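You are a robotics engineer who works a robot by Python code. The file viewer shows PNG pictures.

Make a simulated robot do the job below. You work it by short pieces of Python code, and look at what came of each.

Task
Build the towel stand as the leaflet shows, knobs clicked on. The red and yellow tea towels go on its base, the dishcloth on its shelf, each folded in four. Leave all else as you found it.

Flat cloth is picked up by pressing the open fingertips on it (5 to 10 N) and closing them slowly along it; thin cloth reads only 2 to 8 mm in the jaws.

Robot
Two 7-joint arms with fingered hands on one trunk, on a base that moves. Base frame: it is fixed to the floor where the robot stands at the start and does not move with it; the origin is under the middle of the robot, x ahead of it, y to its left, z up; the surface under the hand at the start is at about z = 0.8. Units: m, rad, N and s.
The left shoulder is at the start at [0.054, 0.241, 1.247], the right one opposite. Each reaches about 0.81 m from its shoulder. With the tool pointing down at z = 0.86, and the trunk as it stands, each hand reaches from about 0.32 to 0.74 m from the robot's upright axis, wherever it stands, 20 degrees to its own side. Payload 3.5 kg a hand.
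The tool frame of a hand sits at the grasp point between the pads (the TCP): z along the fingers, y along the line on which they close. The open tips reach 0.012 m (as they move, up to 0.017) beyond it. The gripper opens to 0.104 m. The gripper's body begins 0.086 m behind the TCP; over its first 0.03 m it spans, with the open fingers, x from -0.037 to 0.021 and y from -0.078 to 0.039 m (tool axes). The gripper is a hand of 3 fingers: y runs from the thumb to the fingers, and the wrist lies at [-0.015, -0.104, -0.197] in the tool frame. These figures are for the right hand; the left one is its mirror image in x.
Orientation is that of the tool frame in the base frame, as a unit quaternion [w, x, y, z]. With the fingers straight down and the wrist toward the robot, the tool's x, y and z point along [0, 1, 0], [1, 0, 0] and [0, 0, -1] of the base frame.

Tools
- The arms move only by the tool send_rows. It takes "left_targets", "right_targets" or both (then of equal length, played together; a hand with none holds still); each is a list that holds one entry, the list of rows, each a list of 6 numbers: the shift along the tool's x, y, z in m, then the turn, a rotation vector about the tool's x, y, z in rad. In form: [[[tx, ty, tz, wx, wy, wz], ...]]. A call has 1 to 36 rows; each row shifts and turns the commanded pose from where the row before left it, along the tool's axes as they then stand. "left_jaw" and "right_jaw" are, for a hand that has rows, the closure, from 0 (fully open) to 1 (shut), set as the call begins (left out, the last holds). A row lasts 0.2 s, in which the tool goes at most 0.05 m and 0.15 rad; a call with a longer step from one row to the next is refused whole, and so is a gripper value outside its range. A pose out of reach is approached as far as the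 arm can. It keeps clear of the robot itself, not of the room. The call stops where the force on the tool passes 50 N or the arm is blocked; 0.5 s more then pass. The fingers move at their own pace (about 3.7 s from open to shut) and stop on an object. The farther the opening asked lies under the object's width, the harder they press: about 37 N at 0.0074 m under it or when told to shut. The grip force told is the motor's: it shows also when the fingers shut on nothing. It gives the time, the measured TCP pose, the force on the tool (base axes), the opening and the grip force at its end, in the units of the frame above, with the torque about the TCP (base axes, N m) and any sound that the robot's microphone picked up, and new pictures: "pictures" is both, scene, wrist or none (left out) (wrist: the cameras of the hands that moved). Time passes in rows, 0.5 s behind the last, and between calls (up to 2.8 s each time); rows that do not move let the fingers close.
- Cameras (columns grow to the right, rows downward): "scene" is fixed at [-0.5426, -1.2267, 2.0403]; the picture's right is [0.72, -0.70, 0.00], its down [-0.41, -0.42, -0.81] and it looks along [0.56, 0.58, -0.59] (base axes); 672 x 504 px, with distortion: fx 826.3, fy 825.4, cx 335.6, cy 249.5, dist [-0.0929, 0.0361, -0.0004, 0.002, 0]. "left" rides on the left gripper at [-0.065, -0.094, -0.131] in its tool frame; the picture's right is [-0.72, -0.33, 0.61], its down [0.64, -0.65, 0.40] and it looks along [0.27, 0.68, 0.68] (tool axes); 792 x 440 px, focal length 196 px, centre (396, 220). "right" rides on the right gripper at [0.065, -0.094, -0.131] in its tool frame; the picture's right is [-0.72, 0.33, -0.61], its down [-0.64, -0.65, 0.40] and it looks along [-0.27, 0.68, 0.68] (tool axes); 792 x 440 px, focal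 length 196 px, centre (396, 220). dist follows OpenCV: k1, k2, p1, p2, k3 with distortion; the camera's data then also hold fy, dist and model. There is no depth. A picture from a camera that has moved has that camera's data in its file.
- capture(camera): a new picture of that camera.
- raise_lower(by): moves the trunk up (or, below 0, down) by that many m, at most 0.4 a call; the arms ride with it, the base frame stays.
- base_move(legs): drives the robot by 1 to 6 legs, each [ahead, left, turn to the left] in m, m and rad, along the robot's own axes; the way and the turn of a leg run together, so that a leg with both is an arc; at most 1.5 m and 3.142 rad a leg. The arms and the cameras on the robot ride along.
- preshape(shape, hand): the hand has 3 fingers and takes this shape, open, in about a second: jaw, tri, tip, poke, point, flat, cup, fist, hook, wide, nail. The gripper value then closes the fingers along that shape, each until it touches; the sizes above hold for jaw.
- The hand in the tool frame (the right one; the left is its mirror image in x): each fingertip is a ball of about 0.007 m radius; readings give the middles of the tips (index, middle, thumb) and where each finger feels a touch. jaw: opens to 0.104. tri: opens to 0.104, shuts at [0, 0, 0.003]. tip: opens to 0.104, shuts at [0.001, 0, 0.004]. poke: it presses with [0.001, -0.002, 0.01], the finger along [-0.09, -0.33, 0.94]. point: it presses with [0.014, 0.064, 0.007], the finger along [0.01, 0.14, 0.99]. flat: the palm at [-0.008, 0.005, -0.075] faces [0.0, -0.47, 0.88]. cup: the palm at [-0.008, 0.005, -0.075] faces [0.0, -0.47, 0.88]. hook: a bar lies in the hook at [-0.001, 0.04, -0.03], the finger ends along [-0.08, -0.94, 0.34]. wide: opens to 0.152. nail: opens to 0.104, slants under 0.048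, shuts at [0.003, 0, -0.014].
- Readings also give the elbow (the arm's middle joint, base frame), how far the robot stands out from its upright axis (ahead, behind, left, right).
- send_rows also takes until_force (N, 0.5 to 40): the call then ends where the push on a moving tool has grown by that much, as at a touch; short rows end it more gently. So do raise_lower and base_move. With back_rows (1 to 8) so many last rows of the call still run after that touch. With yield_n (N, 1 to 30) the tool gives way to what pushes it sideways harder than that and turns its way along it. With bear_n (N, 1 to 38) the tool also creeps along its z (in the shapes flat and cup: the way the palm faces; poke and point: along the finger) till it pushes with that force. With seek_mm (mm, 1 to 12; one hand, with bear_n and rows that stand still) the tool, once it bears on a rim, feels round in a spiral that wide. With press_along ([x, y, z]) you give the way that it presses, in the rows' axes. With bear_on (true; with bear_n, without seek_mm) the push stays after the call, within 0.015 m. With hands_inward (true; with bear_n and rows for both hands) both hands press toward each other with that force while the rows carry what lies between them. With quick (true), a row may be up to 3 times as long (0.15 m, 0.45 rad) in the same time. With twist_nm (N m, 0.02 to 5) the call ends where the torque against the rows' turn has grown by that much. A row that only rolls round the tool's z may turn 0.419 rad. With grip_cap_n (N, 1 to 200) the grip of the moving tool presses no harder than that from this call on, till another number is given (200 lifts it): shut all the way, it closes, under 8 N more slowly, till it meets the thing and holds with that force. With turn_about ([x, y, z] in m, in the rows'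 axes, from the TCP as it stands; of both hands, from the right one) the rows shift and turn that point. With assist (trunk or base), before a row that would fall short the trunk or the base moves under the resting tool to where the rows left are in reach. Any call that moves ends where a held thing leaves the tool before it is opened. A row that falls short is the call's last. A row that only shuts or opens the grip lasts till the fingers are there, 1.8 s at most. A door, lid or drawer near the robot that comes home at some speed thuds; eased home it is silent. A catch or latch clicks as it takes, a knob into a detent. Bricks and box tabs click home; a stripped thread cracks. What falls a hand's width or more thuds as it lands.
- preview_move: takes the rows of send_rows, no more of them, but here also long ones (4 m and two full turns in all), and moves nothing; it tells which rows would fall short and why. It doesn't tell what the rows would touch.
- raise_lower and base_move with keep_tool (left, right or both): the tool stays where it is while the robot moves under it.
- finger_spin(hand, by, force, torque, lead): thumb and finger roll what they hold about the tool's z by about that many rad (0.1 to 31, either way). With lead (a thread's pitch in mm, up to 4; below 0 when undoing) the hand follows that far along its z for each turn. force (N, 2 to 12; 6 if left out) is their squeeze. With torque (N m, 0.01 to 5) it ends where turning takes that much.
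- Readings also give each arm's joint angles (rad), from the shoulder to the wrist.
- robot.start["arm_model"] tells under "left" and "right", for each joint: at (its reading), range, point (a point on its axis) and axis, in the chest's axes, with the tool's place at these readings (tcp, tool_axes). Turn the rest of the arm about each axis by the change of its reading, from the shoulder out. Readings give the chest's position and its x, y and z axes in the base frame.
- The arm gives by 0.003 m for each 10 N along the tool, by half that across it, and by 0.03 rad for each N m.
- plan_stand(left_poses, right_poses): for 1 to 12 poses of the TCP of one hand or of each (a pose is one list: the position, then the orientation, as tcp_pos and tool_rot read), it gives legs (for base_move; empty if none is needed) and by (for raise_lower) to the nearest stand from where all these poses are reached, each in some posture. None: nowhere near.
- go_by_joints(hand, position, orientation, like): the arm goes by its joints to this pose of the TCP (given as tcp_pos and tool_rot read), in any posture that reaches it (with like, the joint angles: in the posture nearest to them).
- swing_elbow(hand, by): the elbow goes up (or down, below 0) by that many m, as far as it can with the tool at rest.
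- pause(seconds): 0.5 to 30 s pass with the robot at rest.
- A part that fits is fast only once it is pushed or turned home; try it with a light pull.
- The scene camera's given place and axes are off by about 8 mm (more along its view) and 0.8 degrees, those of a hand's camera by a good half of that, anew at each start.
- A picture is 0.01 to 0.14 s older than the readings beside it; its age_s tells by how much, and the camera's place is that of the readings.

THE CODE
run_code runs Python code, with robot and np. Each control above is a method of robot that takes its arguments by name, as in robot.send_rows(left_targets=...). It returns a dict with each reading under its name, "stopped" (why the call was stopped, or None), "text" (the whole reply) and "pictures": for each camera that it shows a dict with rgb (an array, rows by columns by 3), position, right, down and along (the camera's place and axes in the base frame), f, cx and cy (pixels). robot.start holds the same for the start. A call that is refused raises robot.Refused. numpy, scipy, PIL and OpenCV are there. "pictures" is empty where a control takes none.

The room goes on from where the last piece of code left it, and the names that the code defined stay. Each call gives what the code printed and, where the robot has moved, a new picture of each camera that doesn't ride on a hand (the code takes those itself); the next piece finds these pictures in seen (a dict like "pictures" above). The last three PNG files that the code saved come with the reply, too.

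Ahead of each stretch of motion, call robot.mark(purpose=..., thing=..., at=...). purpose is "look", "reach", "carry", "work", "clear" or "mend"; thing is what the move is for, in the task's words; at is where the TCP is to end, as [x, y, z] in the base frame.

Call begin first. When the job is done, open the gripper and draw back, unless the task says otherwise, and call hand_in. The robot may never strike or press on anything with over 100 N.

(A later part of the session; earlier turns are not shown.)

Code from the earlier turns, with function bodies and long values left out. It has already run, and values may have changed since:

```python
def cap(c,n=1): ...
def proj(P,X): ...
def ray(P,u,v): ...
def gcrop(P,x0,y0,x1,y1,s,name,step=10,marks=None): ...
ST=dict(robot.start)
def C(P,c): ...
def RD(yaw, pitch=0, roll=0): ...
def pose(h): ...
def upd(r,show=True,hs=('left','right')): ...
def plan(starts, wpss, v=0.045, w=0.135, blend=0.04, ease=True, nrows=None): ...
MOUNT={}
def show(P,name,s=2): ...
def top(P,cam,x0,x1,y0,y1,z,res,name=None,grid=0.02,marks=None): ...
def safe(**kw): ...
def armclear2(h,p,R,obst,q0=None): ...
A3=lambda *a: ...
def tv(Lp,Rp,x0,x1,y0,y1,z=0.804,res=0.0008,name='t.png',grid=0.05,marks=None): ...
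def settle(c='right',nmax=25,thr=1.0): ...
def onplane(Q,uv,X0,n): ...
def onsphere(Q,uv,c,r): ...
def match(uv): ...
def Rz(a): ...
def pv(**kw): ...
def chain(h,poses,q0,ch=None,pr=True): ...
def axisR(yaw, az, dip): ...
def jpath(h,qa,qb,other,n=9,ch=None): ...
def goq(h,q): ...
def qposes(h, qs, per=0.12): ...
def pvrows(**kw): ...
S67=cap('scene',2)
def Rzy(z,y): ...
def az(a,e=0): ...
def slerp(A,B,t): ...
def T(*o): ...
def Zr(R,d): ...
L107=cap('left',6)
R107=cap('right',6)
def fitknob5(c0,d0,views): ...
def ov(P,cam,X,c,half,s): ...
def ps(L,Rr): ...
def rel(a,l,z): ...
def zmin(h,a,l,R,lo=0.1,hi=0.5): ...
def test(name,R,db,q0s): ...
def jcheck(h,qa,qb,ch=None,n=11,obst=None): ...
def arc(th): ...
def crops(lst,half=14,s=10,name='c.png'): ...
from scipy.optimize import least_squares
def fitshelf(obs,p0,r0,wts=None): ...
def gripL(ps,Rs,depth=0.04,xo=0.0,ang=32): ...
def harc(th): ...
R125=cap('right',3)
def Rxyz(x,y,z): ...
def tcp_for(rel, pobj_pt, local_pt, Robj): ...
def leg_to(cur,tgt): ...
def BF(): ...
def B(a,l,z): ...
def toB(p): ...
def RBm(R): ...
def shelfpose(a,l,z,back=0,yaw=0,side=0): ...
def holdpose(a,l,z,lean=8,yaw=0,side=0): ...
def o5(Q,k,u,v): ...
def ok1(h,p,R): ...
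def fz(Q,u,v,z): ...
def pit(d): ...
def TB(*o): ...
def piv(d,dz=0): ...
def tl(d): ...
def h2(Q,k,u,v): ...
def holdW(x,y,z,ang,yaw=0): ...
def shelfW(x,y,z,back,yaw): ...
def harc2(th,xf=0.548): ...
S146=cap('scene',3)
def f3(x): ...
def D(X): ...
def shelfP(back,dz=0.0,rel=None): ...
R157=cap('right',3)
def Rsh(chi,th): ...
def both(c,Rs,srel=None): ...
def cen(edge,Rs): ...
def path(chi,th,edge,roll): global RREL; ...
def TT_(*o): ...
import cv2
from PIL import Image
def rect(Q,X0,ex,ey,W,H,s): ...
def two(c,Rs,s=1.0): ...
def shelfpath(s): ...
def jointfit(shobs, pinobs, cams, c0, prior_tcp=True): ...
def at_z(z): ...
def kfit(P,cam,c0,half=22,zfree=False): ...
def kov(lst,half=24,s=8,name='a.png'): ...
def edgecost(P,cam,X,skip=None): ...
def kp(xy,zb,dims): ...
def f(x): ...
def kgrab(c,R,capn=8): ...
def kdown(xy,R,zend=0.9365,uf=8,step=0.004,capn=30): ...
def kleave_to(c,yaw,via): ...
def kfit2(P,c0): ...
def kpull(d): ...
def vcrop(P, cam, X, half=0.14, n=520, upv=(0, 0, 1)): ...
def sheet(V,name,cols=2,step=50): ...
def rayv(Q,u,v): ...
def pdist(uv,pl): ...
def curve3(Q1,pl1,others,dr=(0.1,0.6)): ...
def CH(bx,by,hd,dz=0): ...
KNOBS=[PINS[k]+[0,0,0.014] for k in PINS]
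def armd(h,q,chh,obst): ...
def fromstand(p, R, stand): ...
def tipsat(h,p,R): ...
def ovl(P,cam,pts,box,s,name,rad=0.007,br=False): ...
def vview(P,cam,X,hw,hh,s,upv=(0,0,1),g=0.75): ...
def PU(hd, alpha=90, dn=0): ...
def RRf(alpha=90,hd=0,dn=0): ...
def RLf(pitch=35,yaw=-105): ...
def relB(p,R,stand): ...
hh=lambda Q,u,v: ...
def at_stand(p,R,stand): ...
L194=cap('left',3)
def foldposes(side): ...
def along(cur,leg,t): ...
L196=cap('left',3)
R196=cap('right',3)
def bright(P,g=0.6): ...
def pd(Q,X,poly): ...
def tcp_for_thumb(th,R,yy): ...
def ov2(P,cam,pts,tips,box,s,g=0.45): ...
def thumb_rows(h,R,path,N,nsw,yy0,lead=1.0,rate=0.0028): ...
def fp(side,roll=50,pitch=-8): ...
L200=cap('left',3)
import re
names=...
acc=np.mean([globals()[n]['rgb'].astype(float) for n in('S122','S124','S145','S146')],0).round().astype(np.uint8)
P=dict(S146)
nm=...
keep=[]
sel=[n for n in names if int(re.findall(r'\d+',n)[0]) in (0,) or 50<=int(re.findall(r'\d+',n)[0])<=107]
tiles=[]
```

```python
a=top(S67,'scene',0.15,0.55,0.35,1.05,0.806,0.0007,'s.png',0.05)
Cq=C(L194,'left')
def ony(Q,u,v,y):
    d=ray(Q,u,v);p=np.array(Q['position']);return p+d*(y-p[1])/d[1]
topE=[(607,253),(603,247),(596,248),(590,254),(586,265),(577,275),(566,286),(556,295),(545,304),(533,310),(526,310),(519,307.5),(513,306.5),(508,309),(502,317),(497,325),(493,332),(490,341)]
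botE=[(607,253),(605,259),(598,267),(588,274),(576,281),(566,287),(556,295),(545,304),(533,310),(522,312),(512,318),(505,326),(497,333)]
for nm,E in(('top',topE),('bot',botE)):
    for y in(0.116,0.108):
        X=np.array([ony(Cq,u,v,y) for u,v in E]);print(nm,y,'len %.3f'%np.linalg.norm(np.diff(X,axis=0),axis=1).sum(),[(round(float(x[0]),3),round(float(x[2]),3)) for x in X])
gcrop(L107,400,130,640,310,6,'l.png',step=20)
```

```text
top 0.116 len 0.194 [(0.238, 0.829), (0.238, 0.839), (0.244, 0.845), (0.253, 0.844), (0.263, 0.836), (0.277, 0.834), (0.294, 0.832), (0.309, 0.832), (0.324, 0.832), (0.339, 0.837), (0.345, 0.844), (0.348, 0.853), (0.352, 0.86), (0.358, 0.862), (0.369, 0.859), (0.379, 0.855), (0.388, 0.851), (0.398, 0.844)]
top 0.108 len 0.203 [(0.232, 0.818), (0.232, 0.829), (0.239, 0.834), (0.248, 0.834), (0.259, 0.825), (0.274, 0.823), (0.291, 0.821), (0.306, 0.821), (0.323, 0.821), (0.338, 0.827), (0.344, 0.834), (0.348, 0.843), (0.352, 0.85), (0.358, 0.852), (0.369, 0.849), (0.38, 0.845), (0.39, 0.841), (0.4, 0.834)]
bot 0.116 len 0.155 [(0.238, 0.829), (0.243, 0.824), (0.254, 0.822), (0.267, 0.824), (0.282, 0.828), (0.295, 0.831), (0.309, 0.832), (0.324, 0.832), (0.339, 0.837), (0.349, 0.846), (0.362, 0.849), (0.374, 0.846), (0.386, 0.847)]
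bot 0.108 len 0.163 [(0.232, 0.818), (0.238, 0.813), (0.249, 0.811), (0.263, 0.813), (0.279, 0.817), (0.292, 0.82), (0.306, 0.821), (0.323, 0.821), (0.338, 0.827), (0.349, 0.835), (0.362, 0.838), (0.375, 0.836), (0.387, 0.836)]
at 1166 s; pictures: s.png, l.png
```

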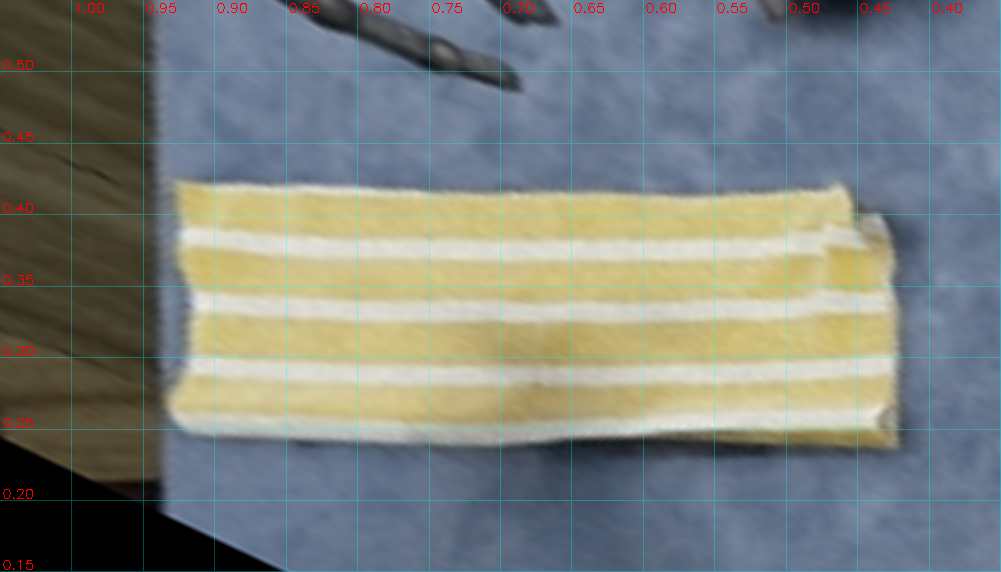

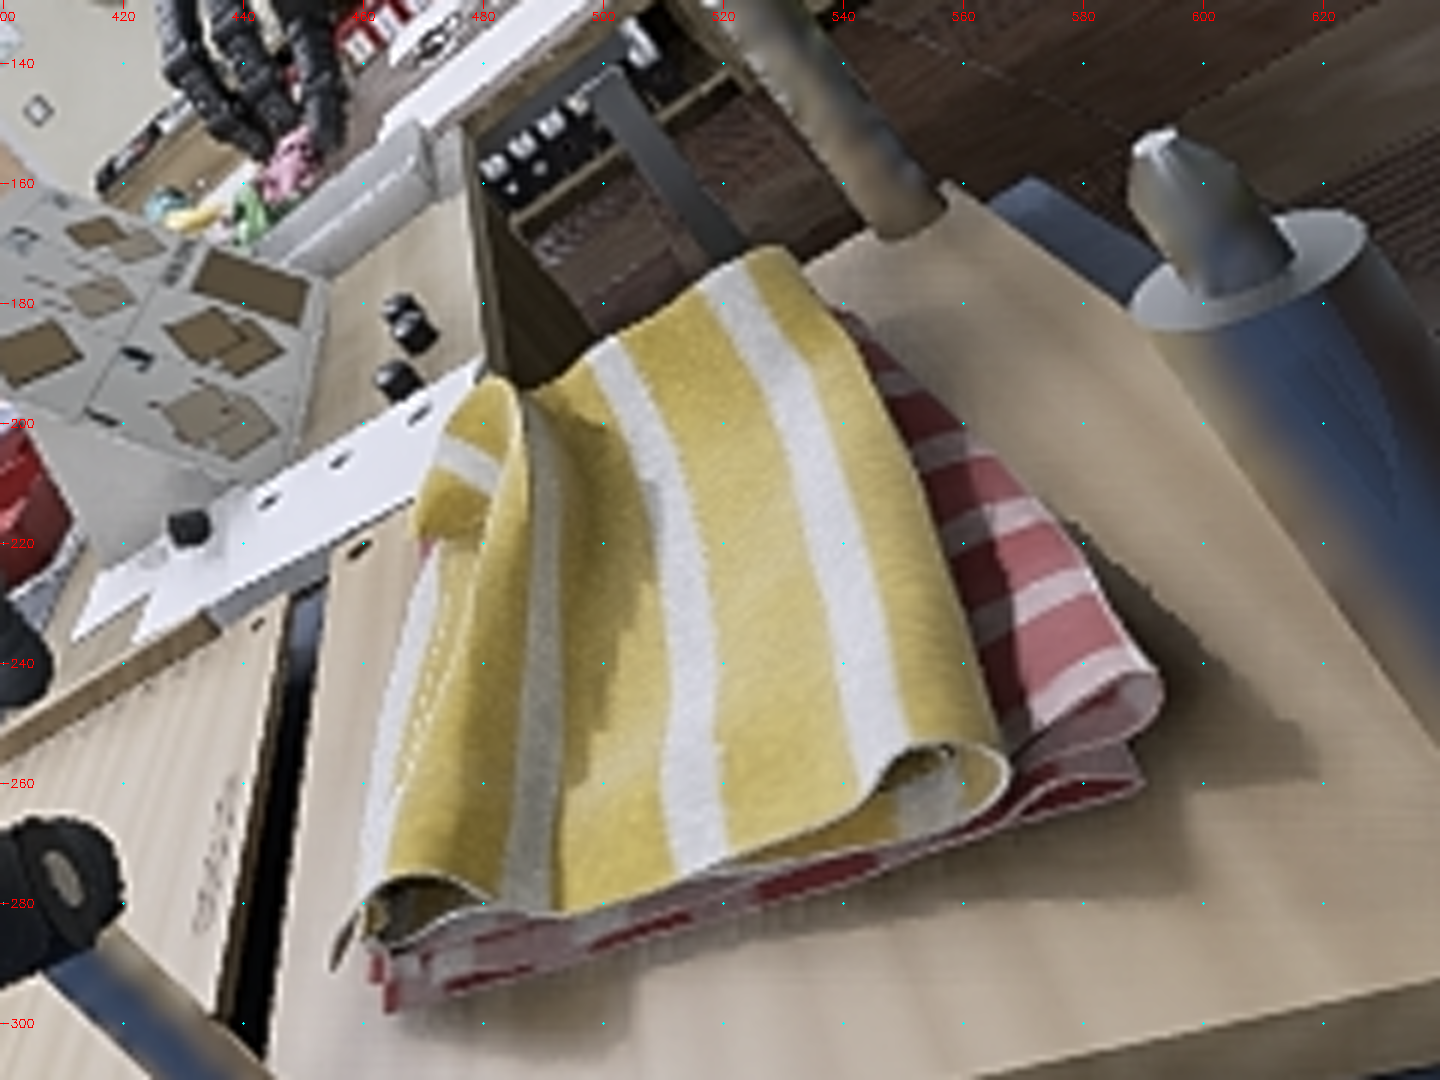

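```python
QS=C(P,'scene');QA=C(L107,'left');QB=C(R107,'right')
w1=[(QS,[(176,289.5),(183,296.5),(192,305.5),(201,314),(210,324),(218,332),(226,337),(233,337)]),(QA,[(546,256),(543,240),(539,220),(535,202),(530,190),(524,180),(520,175)]),(QB,[(287,192),(276,203),(264,215),(252,228),(241,241),(235,250),(234,255)])]
w2=[(QS,[(193,286),(200,293),(208,303),(218,314),(228,323),(238,328),(248,329.5),(256,328.5)]),(QA,[(516,273),(515,255),(515,235),(511,215),(506,200),(500,188)]),(QB,[(303,210),(293,222),(284,236),(277,250),(273,262),(274,270)])]
for nm,vs,x0 in(('w1',w1,0.26),('w2',w2,0.30)):
  for y in [0.1,0.07,0.04,0,-0.04,-0.07,-0.1]:
    s=least_squares(lambda v:[pd(Q,[v[0],y,v[1]],pl) for Q,pl in vs],[x0,0.84],x_scale=0.001)
    print(nm,y,f3(s.x),np.round(s.fun,1))
# stripe w1 and the front bulge drawn into the front views
for nm in('ZB','ZBASE','zb','ZT'): print(nm,globals().get(nm))
print('base corner',T((C(L196,'left'),418,426),(C(R196,'right'),276,286)))
```

```text
w1 0.1 [0.252, 0.856] [1.2 0.7 0.3]
w1 0.07 [0.249, 0.854] [0.7 0.5 0.2]
w1 0.04 [0.246, 0.852] [0.3 0.3 0.1]
w1 0 [0.242, 0.85] [0.1 0.1 0. ]
w1 -0.04 [0.239, 0.846] [0.3 0.5 0.2]
w1 -0.07 [0.238, 0.844] [0.2 0.6 0.4]
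w1 -0.1 [0.238, 0.851] [0.  0.5 0.3]
w2 0.1 [0.298, 0.838] [0.1 0.  0. ]
w2 0.07 [0.293, 0.839] [0.2 0.1 0. ]
w2 0.04 [0.288, 0.838] [0.6 0.3 0.1]
w2 0 [0.286, 0.835] [1.4 1.3 0.4]
w2 -0.04 [0.287, 0.824] [0.4 1.7 1.2]
w2 -0.07 [0.286, 0.83] [0.1 1.1 0.8]
w2 -0.1 [0.285, 0.845] [0.2 0.1 0.2]
ZB None
ZBASE None
zb None
ZT None
base corner (array([0.166, 0.163, 0.821]), [[0.6, 0.9], [0.4, -0.3]])
at 1166 s; pictures: none, as the robot has not moved
```

```python
RFL=RD(-12,13);RFR=RD(12,13);ST4=(-0.43,0.0,0,0.0);ch4=CH(-0.43,0,0,0)
tipF=np.array([0,0.106,-0.019])
def ft(p,R): return np.array(p,float)-R@tipF
PL=[(ft(p,RFL),RFL) for p in[(0.115,0.10,1.07),(0.115,0.095,0.89),(0.272,0.06,0.872),(0.272,0.06,0.846),(0.236,0.06,0.85)]]
PR=[(ft(p,RFR),RFR) for p in[(0.115,-0.11,1.07),(0.115,-0.105,0.89),(0.262,-0.075,0.868),(0.262,-0.075,0.84),(0.222,-0.075,0.844)]]
chain('left',PL,[0.2,0.2,-0.2,1.9,0.4,-1.4,0.4],ch4);chain('right',PR,[0.2,0.2,-0.2,1.9,0.4,-1.4,0.4],ch4)
for p,R in(PL[3],PR[3]): print('cam',f3(p+R@MOUNT['left' if p[1]>0 else 'right'][0]))
tl=fromstand(*PL[0],ST4);tr=fromstand(*PR[0],ST4);print(f3(tl[0]),f3(tr[0]))
wl=[(np.array([0.395,0.10,1.015]),RD(0,5,-45)),(np.array([0.30,0.135,1.04]),RD(-6,10,-20)),tl]
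wr=[(np.array([0.39,-0.035,1.015]),RD(0,5,45)),(np.array([0.30,-0.075,1.04]),RD(6,10,20)),tr]
for h,W in(('left',wl),('right',wr)):
    qs=chain(h,W,ST[h+'_joint angles']);print([round(float(armd(h,q,None,KNOBS)),3) for q in qs])
print(pv(left=wl,right=wr))
```

```text
[0.018 0.121 1.028] [ 0.43  0.2  -0.44  2.36  0.09 -1.74  0.36] 0.0 0.0 elbow [-0.25  0.29  0.98] forearm down -50
[0.018 0.116 0.848] [ 0.1   0.28 -0.52  2.01 -0.09 -1.06  0.44] 0.0 0.0 elbow [-0.35  0.31  0.96] forearm down -11
[0.175 0.081 0.83 ] [ 0.57  0.06 -0.53  1.27  0.   -0.83  0.37] 0.0 0.0 elbow [-0.22  0.25  1.  ] forearm down 0
[0.175 0.081 0.804] [ 0.57  0.05 -0.53  1.17 -0.02 -0.74  0.38] 0.0 0.0 elbow [-0.22  0.24  1.  ] forearm down 5
[0.139 0.081 0.808] [ 0.45  0.08 -0.53  1.38 -0.06 -0.83  0.4 ] 0.0 0.0 elbow [-0.25  0.25  0.98] forearm down 1
[ 0.018 -0.131  1.028] [ 0.42  0.24 -0.39  2.38  0.14 -1.73  0.35] 0.0 0.0 elbow [-0.26 -0.3   0.98] forearm down -49
[ 0.018 -0.126  0.848] [ 0.08  0.3  -0.47  2.02 -0.05 -1.05  0.41] 0.0 0.0 elbow [-0.36 -0.31  0.96] forearm down -11
[ 0.165 -0.096  0.826] [ 0.52  0.11 -0.5   1.34  0.04 -0.84  0.33] 0.0 0.0 elbow [-0.23 -0.26  0.99] forearm down -0
[ 0.165 -0.096  0.798] [ 0.52  0.09 -0.5   1.24  0.02 -0.74  0.34] 0.0 0.0 elbow [-0.23 -0.25  0.99] forearm down 5
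[ 0.125 -0.096  0.802] [ 0.38  0.13 -0.5   1.45 -0.03 -0.82  0.36] 0.0 0.0 elbow [-0.27 -0.26  0.97] forearm down 1
cam [0.043, 0.042, 0.911]
cam [0.034, -0.057, 0.903]
[0.176, 0.155, 1.028] [0.174, -0.096, 1.028]
[0.395 0.1   1.015] [ 0.92  0.22 -0.46  1.19  0.9  -0.92  0.52] 0.0 0.0 elbow [0.02 0.33 1.07] forearm down -13
[0.3   0.135 1.04 ] [ 0.81  0.41 -0.56  1.83  0.58 -1.32  0.72] 0.0 0.0 elbow [-0.01  0.38  1.06] forearm down -30
[0.176 0.155 1.028] [ 0.67  0.55 -0.74  2.37  0.29 -1.66  0.79] 0.0 0.0 elbow [-0.05  0.42  1.04] forearm down -33
[0.035, 0.096, 0.025]
[ 0.39  -0.035  1.015] [ 0.9   0.21 -0.42  1.21  0.9  -0.95  0.48] 0.0 0.0 elbow [ 0.01 -0.26  1.07] forearm down -14
[ 0.3   -0.075  1.04 ] [ 0.79  0.41 -0.51  1.82  0.6  -1.32  0.66] 0.0 0.0 elbow [-0.02 -0.31  1.06] forearm down -31
[ 0.174 -0.096  1.028] [ 0.62  0.56 -0.67  2.39  0.3  -1.65  0.75] 0.0 0.0 elbow [-0.07 -0.35  1.04] forearm down -34
[0.087, 0.112, 0.049]
OK
at 1166 s; pictures: scene
```

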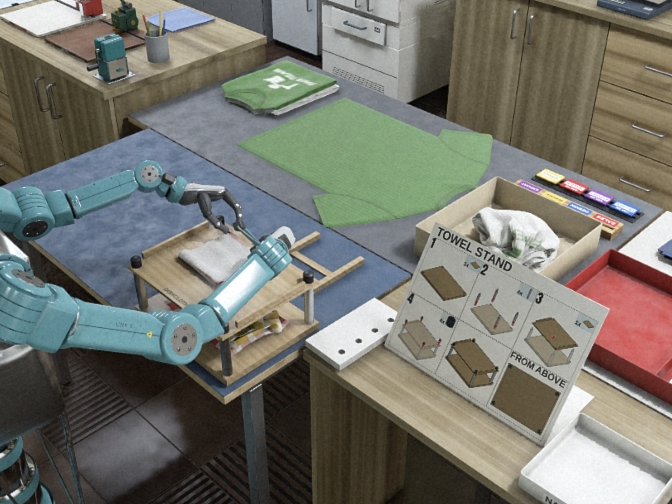

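```python
robot.mark(purpose='clear',thing='dishcloth',at=f3(tl[0]))
r=safe(left=wl,right=wr,left_jaw=0.0,right_jaw=0.0,blend=0.02)
print(ST['left_joint angles'],ST['right_joint angles'])
L203=cap('left',3);R203=cap('right',3);S203=cap('scene',4)
show(L203,'l.png',2);show(R203,'r.png',2)
```

```text
t 1168.7 stopped: None
  left [0.1759 0.156  1.0278] yaw -12.4 z [ 0.22 -0.06 -0.97] F [1.1, 1.3, -0.6] w 0.0961 g 0.0
  right [ 0.1733 -0.0966  1.0271] yaw 11.4 z [ 0.22  0.05 -0.97] F [-0.1, 0.2, 0.2] w 0.0961 g 0.0
  | left joints allow a turn about the tool's z of: [4.189, -0.524] | right joints allow a turn about the tool's z of: [0.524, -4.189]
[0.707, 0.592, -0.775, 2.377, 0.314, -1.632, 0.843] [0.648, 0.59, -0.705, 2.391, 0.311, -1.634, 0.787]
at 1172 s; pictures: scene, l.png, r.png
```

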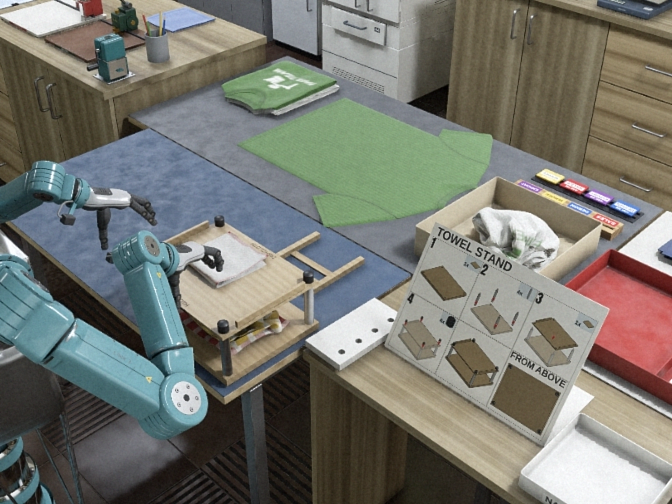

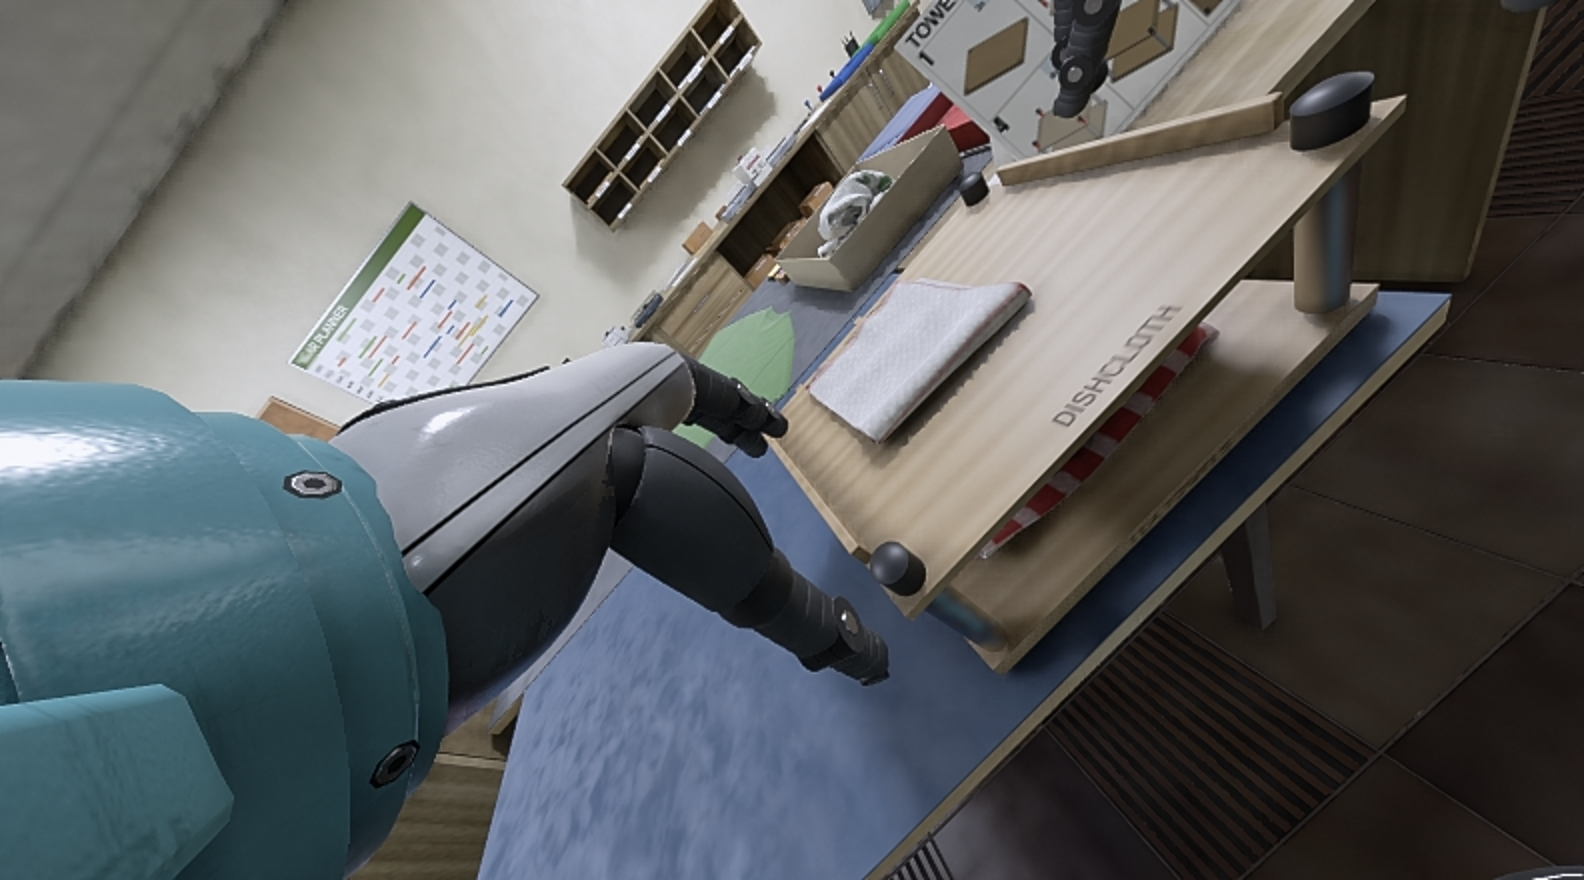

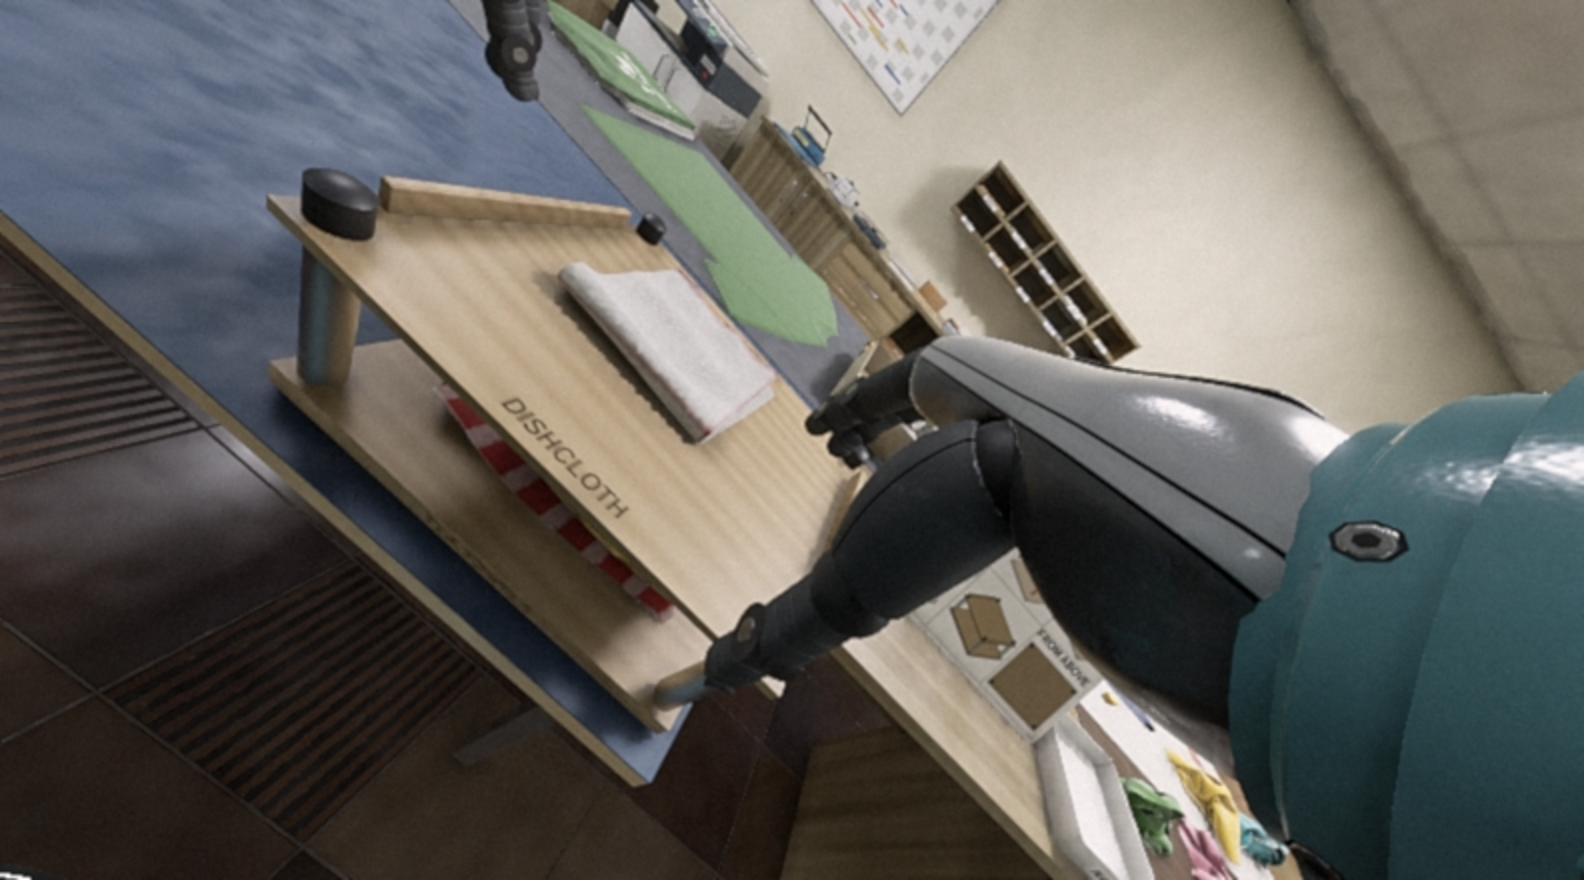

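```python
robot.mark(purpose='reach',thing='yellow tea towel',at=[0.018,0.121,1.028])
cur=ST['robot x, y, heading'];leg=leg_to(cur,[-0.43,0.0,0]);print(leg)
r=upd(robot.base_move(legs=[leg]));print(ST['robot x, y, heading'])
r=upd(robot.preshape(shape='flat',hand='left'),False);r=upd(robot.preshape(shape='flat',hand='right'))
print(ST['left_fingertips'],ST['right_fingertips'],ST['left_shape'],ST['right_shape'])
for h in('left','right'): print([f3(t) for t in tipsat(h,*pose(h))])
L204=cap('left',3);R204=cap('right',3);S204=cap('scene',4)
show(L204,'l.png',2);show(R204,'r.png',2);gcrop(S204,0,170,330,400,4,'s.png',step=20)
```

```text
[-0.15654596426577505, -0.03892659573311614, 0.008]
t 1174.5 stopped: None
  left [0.0181 0.1214 1.0281] yaw -11.9 z [ 0.22 -0.05 -0.97] F [1.6, 1.3, -1.0] w 0.0961 g 0.1
  right [ 0.0181 -0.1311  1.0278] yaw 12.0 z [ 0.22  0.05 -0.97] F [-1.1, 0.3, 0.2] w 0.0961 g 0.0
[-0.4286, 0.0046, 0.004]
t 1177.0 stopped: None
  left [0.0181 0.1213 1.0277] yaw -11.9 z [ 0.22 -0.05 -0.97] F [1.1, 1.5, -0.4] w 0.0 g 0.1
  right [ 0.0181 -0.1311  1.0275] yaw 12.0 z [ 0.22  0.05 -0.97] F [-1.0, 0.4, 0.0] w 0.0959 g 0.0
[[-0.0117, 0.0975, -0.0258], [0.0109, 0.106, -0.0189], [-0.0401, 0.057, -0.0477]] [[0.0109, 0.0927, -0.0196], [-0.0115, 0.1041, -0.0169], [0.048, 0.0513, -0.0433]] flat flat
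[[0.103, 0.092, 1.075], [0.117, 0.112, 1.07], [0.054, 0.073, 1.087]]
[[0.1, -0.103, 1.068], [0.116, -0.122, 1.067], [0.047, -0.076, 1.081]]
at 1177 s; pictures: scene, l.png, r.png, s.png
```

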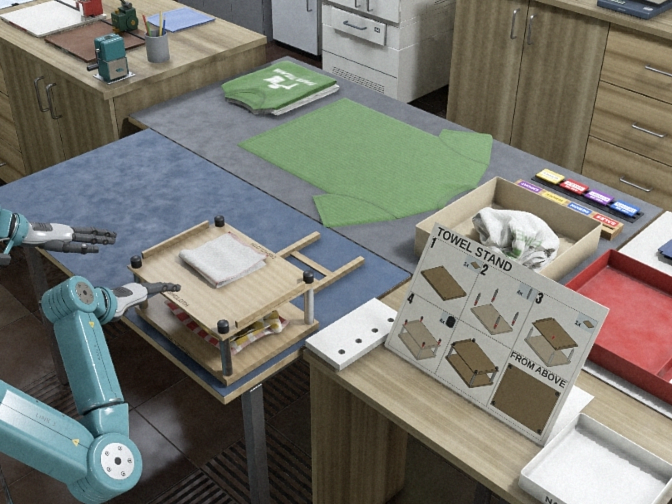

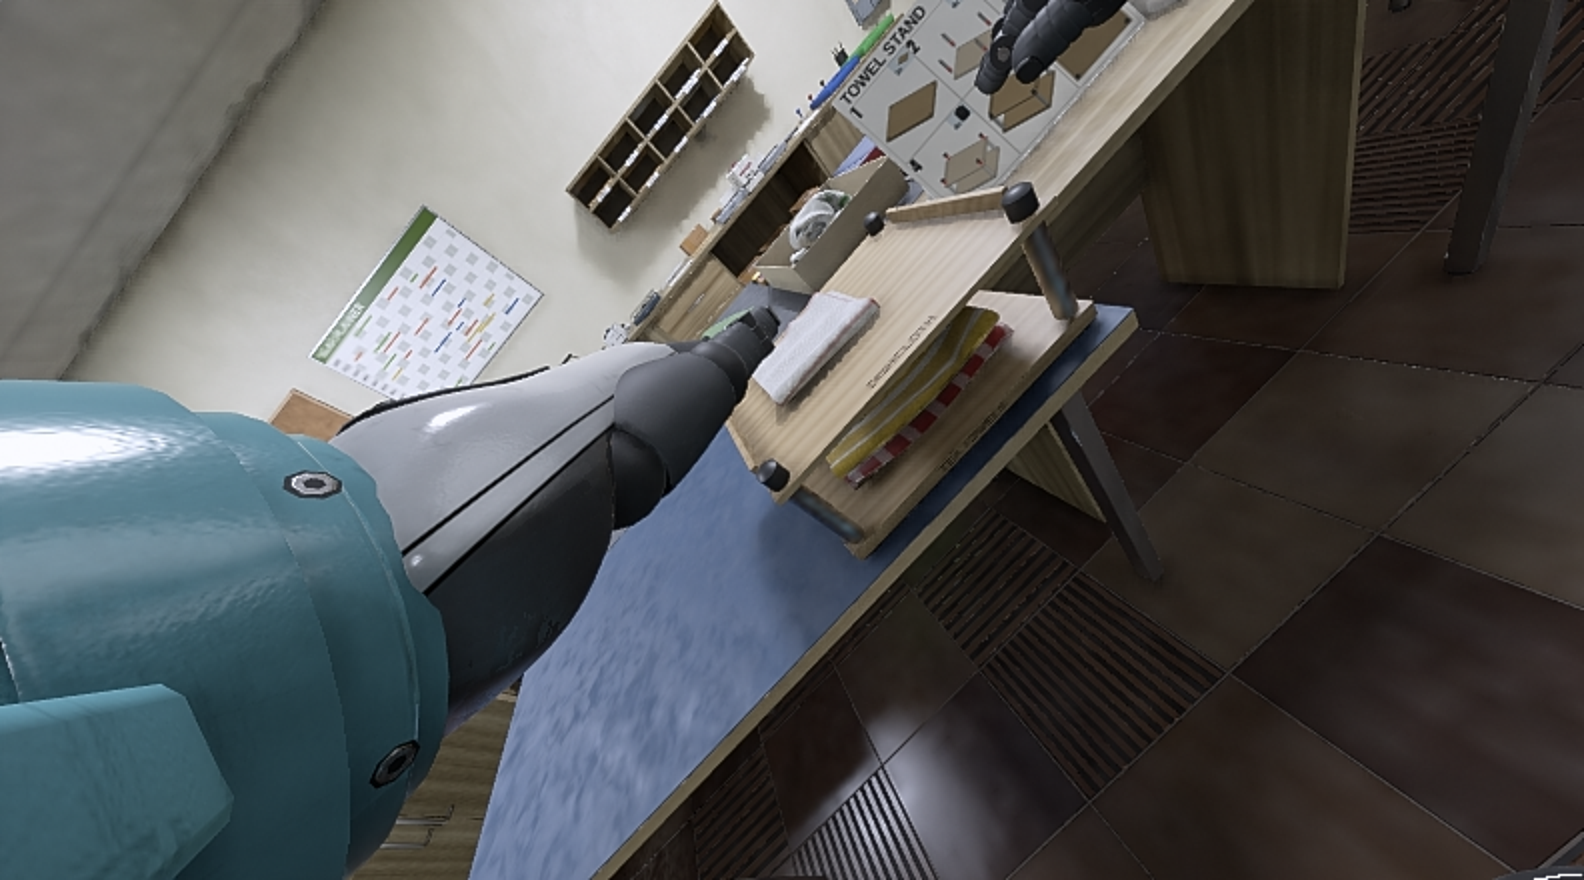

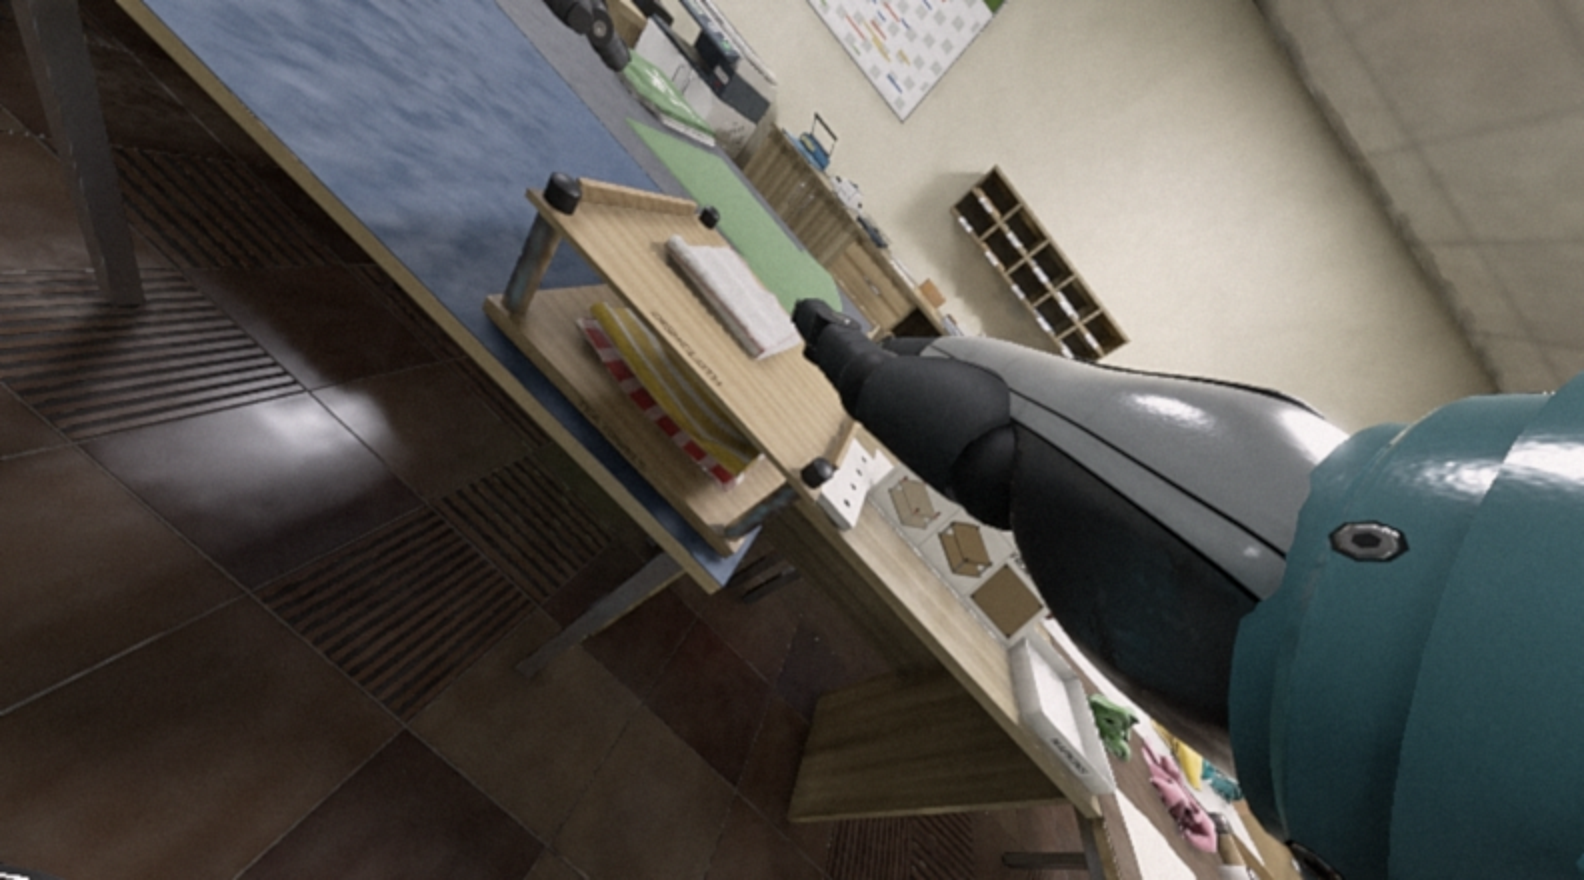

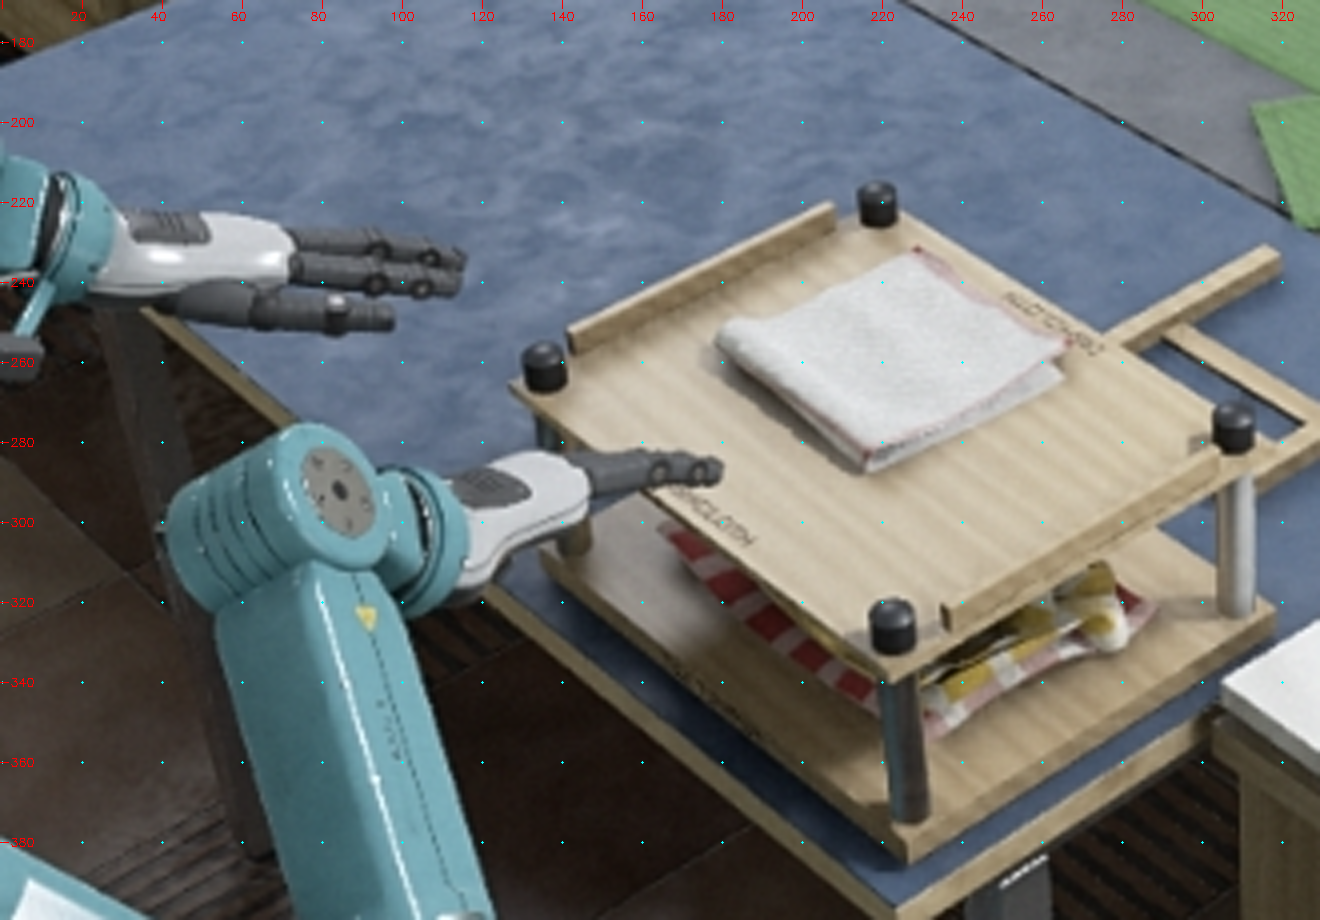

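```python
pR=np.array([0.3001,-0.0111,1.0459]);RR=RD(0,-8,55);Q=C(L200,'left')
def intool(Q,u,v,p,R,xt):
    d=R.T@ray(Q,u,v);o=R.T@(np.array(Q['position'])-p);return o+d*(xt-o[0])/d[0]
gcrop(L200,470,160,720,300,6,'l.png')
prof=[(530,187),(537,184),(560,186),(590,192),(620,198),(650,203),(670,199),(700,202)]
low=[(560,255),(580,245),(600,245),(620,258),(645,265),(665,272)]
Rf=RD(0,13);tip=Rf@np.array([-0.011,0.106,-0.019])
for nm,pl in(('top',prof),('low',low)):
  for u,v in pl:
    print(nm,(u,v),[(f3(intool(Q,u,v,pR,RR,xt)),f3((Rf@intool(Q,u,v,pR,RR,xt)-tip)[[0,2]])) for xt in(0.01,-0.015)])
```

```text
top (530, 187) [([0.01, 0.034, -0.083], [-0.085, 0.046]), ([-0.015, 0.051, -0.103], [-0.073, 0.069])]
top (537, 184) [([0.01, 0.033, -0.091], [-0.087, 0.054]), ([-0.015, 0.05, -0.112], [-0.075, 0.078])]
top (560, 186) [([0.01, 0.017, -0.105], [-0.106, 0.064]), ([-0.015, 0.032, -0.127], [-0.096, 0.088])]
top (590, 192) [([0.01, -0.004, -0.117], [-0.129, 0.07]), ([-0.015, 0.008, -0.14], [-0.123, 0.096])]
top (620, 198) [([0.01, -0.023, -0.127], [-0.15, 0.076]), ([-0.015, -0.014, -0.152], [-0.146, 0.102])]
top (650, 203) [([0.01, -0.039, -0.137], [-0.167, 0.082]), ([-0.015, -0.031, -0.163], [-0.166, 0.109])]
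top (670, 199) [([0.01, -0.043, -0.15], [-0.175, 0.094]), ([-0.015, -0.036, -0.178], [-0.174, 0.123])]
top (700, 202) [([0.01, -0.055, -0.16], [-0.189, 0.101]), ([-0.015, -0.05, -0.189], [-0.19, 0.13])]
low (560, 255) [([0.01, -0.043, -0.045], [-0.151, -0.008]), ([-0.015, -0.037, -0.059], [-0.148, 0.007])]
low (580, 245) [([0.01, -0.043, -0.064], [-0.156, 0.01]), ([-0.015, -0.037, -0.081], [-0.153, 0.028])]
low (600, 245) [([0.01, -0.05, -0.075], [-0.165, 0.02]), ([-0.015, -0.045, -0.093], [-0.163, 0.039])]
low (620, 258) [([0.01, -0.065, -0.076], [-0.179, 0.017]), ([-0.015, -0.061, -0.094], [-0.18, 0.036])]
low (645, 265) [([0.01, -0.076, -0.084], [-0.192, 0.022]), ([-0.015, -0.074, -0.103], [-0.194, 0.041])]
low (665, 272) [([0.01, -0.085, -0.088], [-0.201, 0.024]), ([-0.015, -0.083, -0.108], [-0.205, 0.044])]
at 1177 s; pictures: l.png
```

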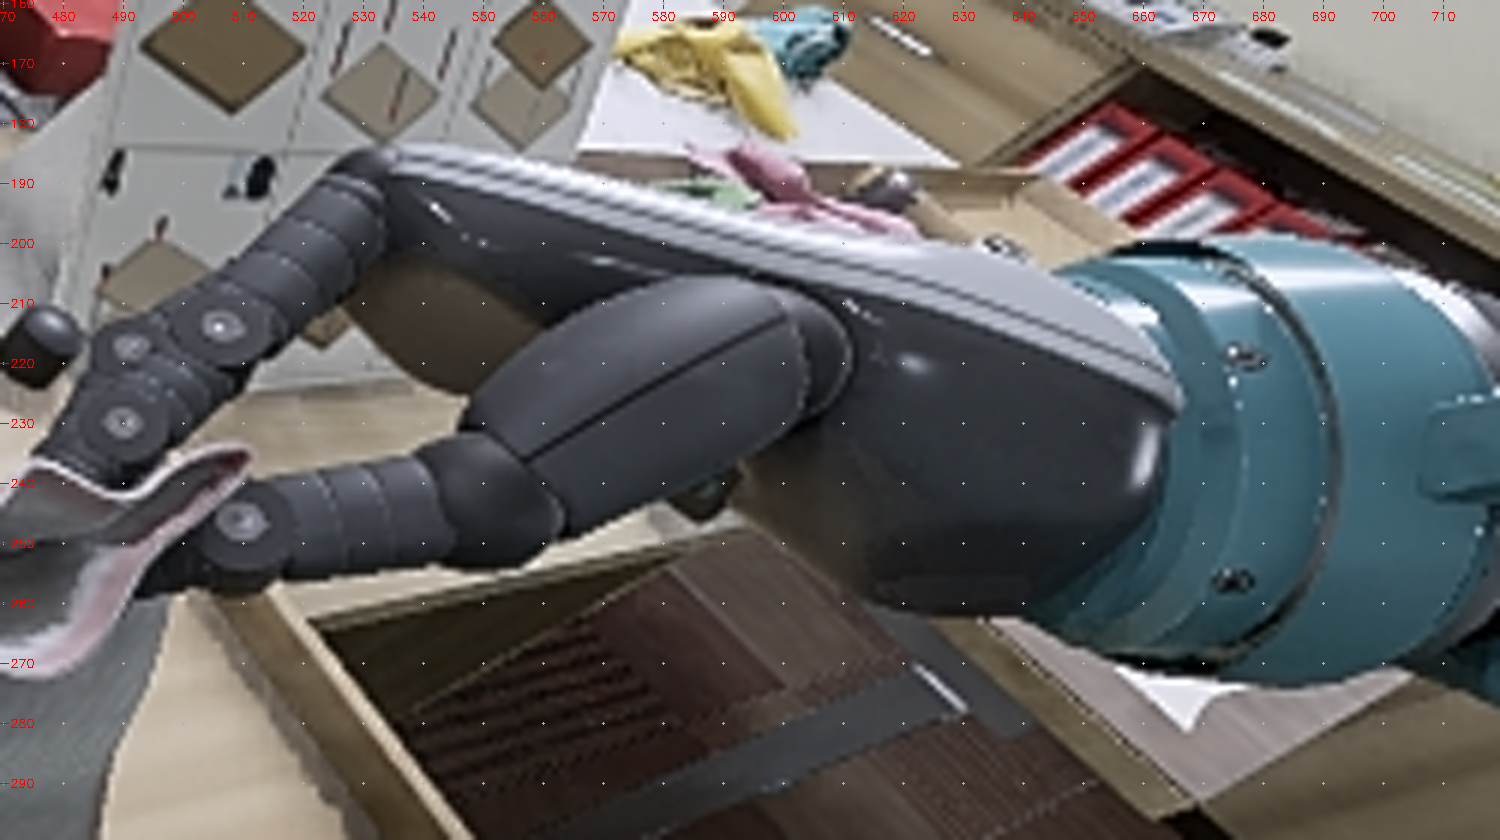

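```python
RFL=RD(-16,21);RFR=RD(3,21)
MT={'left':np.array([0.0109,0.106,-0.0189]),'right':np.array([-0.0109,0.106,-0.0189])}
def ft(h,p,R): return (np.array(p,float)-R@MT[h],R)
wl=[ft('left',p,RFL) for p in[(0.118,0.10,0.95),(0.125,0.09,0.875),(0.19,0.08,0.868),(0.255,0.07,0.867),(0.268,0.07,0.858)]]
wr=[ft('right',p,RFR) for p in[(0.118,-0.11,0.95),(0.125,-0.10,0.875),(0.185,-0.10,0.868),(0.245,-0.10,0.867),(0.258,-0.10,0.859)]]
for h,W in(('left',wl),('right',wr)): chain(h,W,ST[h+'_joint angles'])
print(pv(left=wl,right=wr,v=0.035,blend=0.015))
Lp=plan({h:pose(h) for h in('left','right')},{'left':wl,'right':wr},0.035,0.135,0.015)
for (p,R),(p2,R2) in zip(Lp['left'],Lp['right']): print(f3(p+R@MT['left']),f3(p2+R2@MT['right']),'cams',f3(p+R@MOUNT['left'][0]),f3(p2+R2@MOUNT['right'][0]))
```

```text
[0.026 0.115 0.894] [ 0.39  0.66 -0.92  2.13 -0.12 -1.03  0.93] 0.0 0.0 elbow [-0.29  0.41  1.02] forearm down -4
[0.033 0.105 0.819] [ 0.33  0.56 -0.94  1.87 -0.28 -0.82  1.  ] 0.0 0.0 elbow [-0.3   0.38  1.  ] forearm down 7
[0.098 0.095 0.812] [ 0.49  0.46 -0.96  1.62 -0.18 -0.73  0.96] 0.0 0.0 elbow [-0.25  0.35  1.  ] forearm down 9
[0.163 0.085 0.811] [ 0.66  0.34 -0.99  1.32 -0.08 -0.61  0.91] 0.0 0.0 elbow [-0.21  0.32  1.02] forearm down 12
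[0.176 0.085 0.802] [ 0.69  0.31 -0.99  1.22 -0.08 -0.55  0.9 ] 0.0 0.0 elbow [-0.2   0.31  1.02] forearm down 15
[ 0.025 -0.104  0.894] [ 0.38  0.51 -0.95  2.11 -0.33 -1.28  1.06] 0.0 0.0 elbow [-0.28 -0.37  1.  ] forearm down -9
[ 0.032 -0.094  0.819] [ 0.33  0.45 -1.    1.85 -0.47 -1.08  1.19] 0.0 0.0 elbow [-0.29 -0.35  0.98] forearm down 4
[ 0.092 -0.094  0.812] [ 0.46  0.38 -0.98  1.63 -0.38 -0.97  1.17] 0.0 0.0 elbow [-0.25 -0.33  0.99] forearm down 7
[ 0.152 -0.094  0.811] [ 0.6   0.3  -0.96  1.39 -0.3  -0.85  1.14] 0.0 0.0 elbow [-0.22 -0.31  1.01] forearm down 10
[ 0.165 -0.094  0.803] [ 0.63  0.27 -0.96  1.3  -0.31 -0.8   1.15] 0.0 0.0 elbow [-0.21 -0.3   1.01] forearm down 12
OK
[0.117, 0.11, 1.057] [0.117, -0.12, 1.057] cams [-0.115, 0.084, 1.12] [-0.114, -0.088, 1.117]
[0.118, 0.108, 1.032] [0.118, -0.118, 1.032] cams [-0.116, 0.085, 1.087] [-0.114, -0.078, 1.085]
[0.118, 0.105, 1.002] [0.118, -0.115, 1.002] cams [-0.118, 0.087, 1.049] [-0.113, -0.067, 1.047]
[0.118, 0.102, 0.972] [0.118, -0.112, 0.972] cams [-0.12, 0.088, 1.011] [-0.113, -0.055, 1.009]
[0.119, 0.099, 0.94] [0.119, -0.109, 0.94] cams [-0.12, 0.088, 0.974] [-0.111, -0.045, 0.973]
[0.122, 0.094, 0.907] [0.122, -0.104, 0.907] cams [-0.117, 0.084, 0.941] [-0.108, -0.04, 0.939]
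[0.13, 0.09, 0.878] [0.129, -0.1, 0.878] cams [-0.109, 0.079, 0.912] [-0.101, -0.037, 0.91]
[0.16, 0.085, 0.871] [0.158, -0.1, 0.871] cams [-0.079, 0.074, 0.905] [-0.072, -0.036, 0.903]
[0.194, 0.079, 0.868] [0.189, -0.1, 0.868] cams [-0.045, 0.069, 0.902] [-0.041, -0.036, 0.9]
[0.228, 0.074, 0.867] [0.22, -0.1, 0.867] cams [-0.011, 0.064, 0.901] [-0.01, -0.036, 0.9]
[0.256, 0.071, 0.864] [0.246, -0.1, 0.865] cams [0.017, 0.06, 0.898] [0.016, -0.036, 0.897]
[0.268, 0.07, 0.858] [0.258, -0.1, 0.859] cams [0.029, 0.059, 0.892] [0.028, -0.036, 0.891]
at 1177 s; pictures: scene
```

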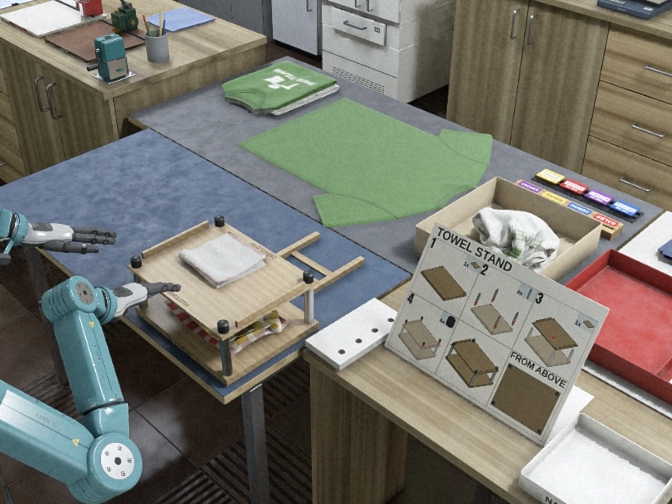

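```python
robot.mark(purpose='reach',thing='yellow tea towel',at=f3(wl[-1][0]))
r=safe(left=wl[:3],right=wr[:3],v=0.04,blend=0.015)
print(ST['left_fingertips'],ST['right_fingertips'])
for h in('left','right'): print([f3(t) for t in tipsat(h,*pose(h))])
L205=cap('left',4);R205=cap('right',4);S205=cap('scene',4)
show(bright(L205,0.7),'l.png',2);show(bright(R205,0.7),'r.png',2);gcrop(S205,40,200,330,420,4,'s.png',step=20)
```

```text
t 1179.2 stopped: None
  left [0.0981 0.0944 0.8124] yaw -16.0 z [ 0.34 -0.1  -0.93] F [0.3, 1.3, -0.7] w 0.0 g 0.0
  right [ 0.0929 -0.0941  0.8126] yaw 3.0 z [ 0.35  0.02 -0.94] F [-1.2, -0.4, 0.3] w 0.0 g 0.1
  | left joints allow a turn about the tool's z of: [5.76, -1.222] | right joints allow a turn about the tool's z of: [1.047, -1.571]
[[-0.0114, 0.0936, -0.0208], [0.0109, 0.106, -0.0189], [-0.0401, 0.057, -0.0477]] [[0.012, 0.0937, -0.0211], [-0.01, 0.1059, -0.0183], [0.0397, 0.0559, -0.0469]]
[[0.172, 0.061, 0.865], [0.19, 0.08, 0.868], [0.122, 0.046, 0.877]]
[[0.172, -0.078, 0.865], [0.186, -0.099, 0.867], [0.126, -0.053, 0.876]]
at 1179 s; pictures: scene, l.png, r.png, s.png
```

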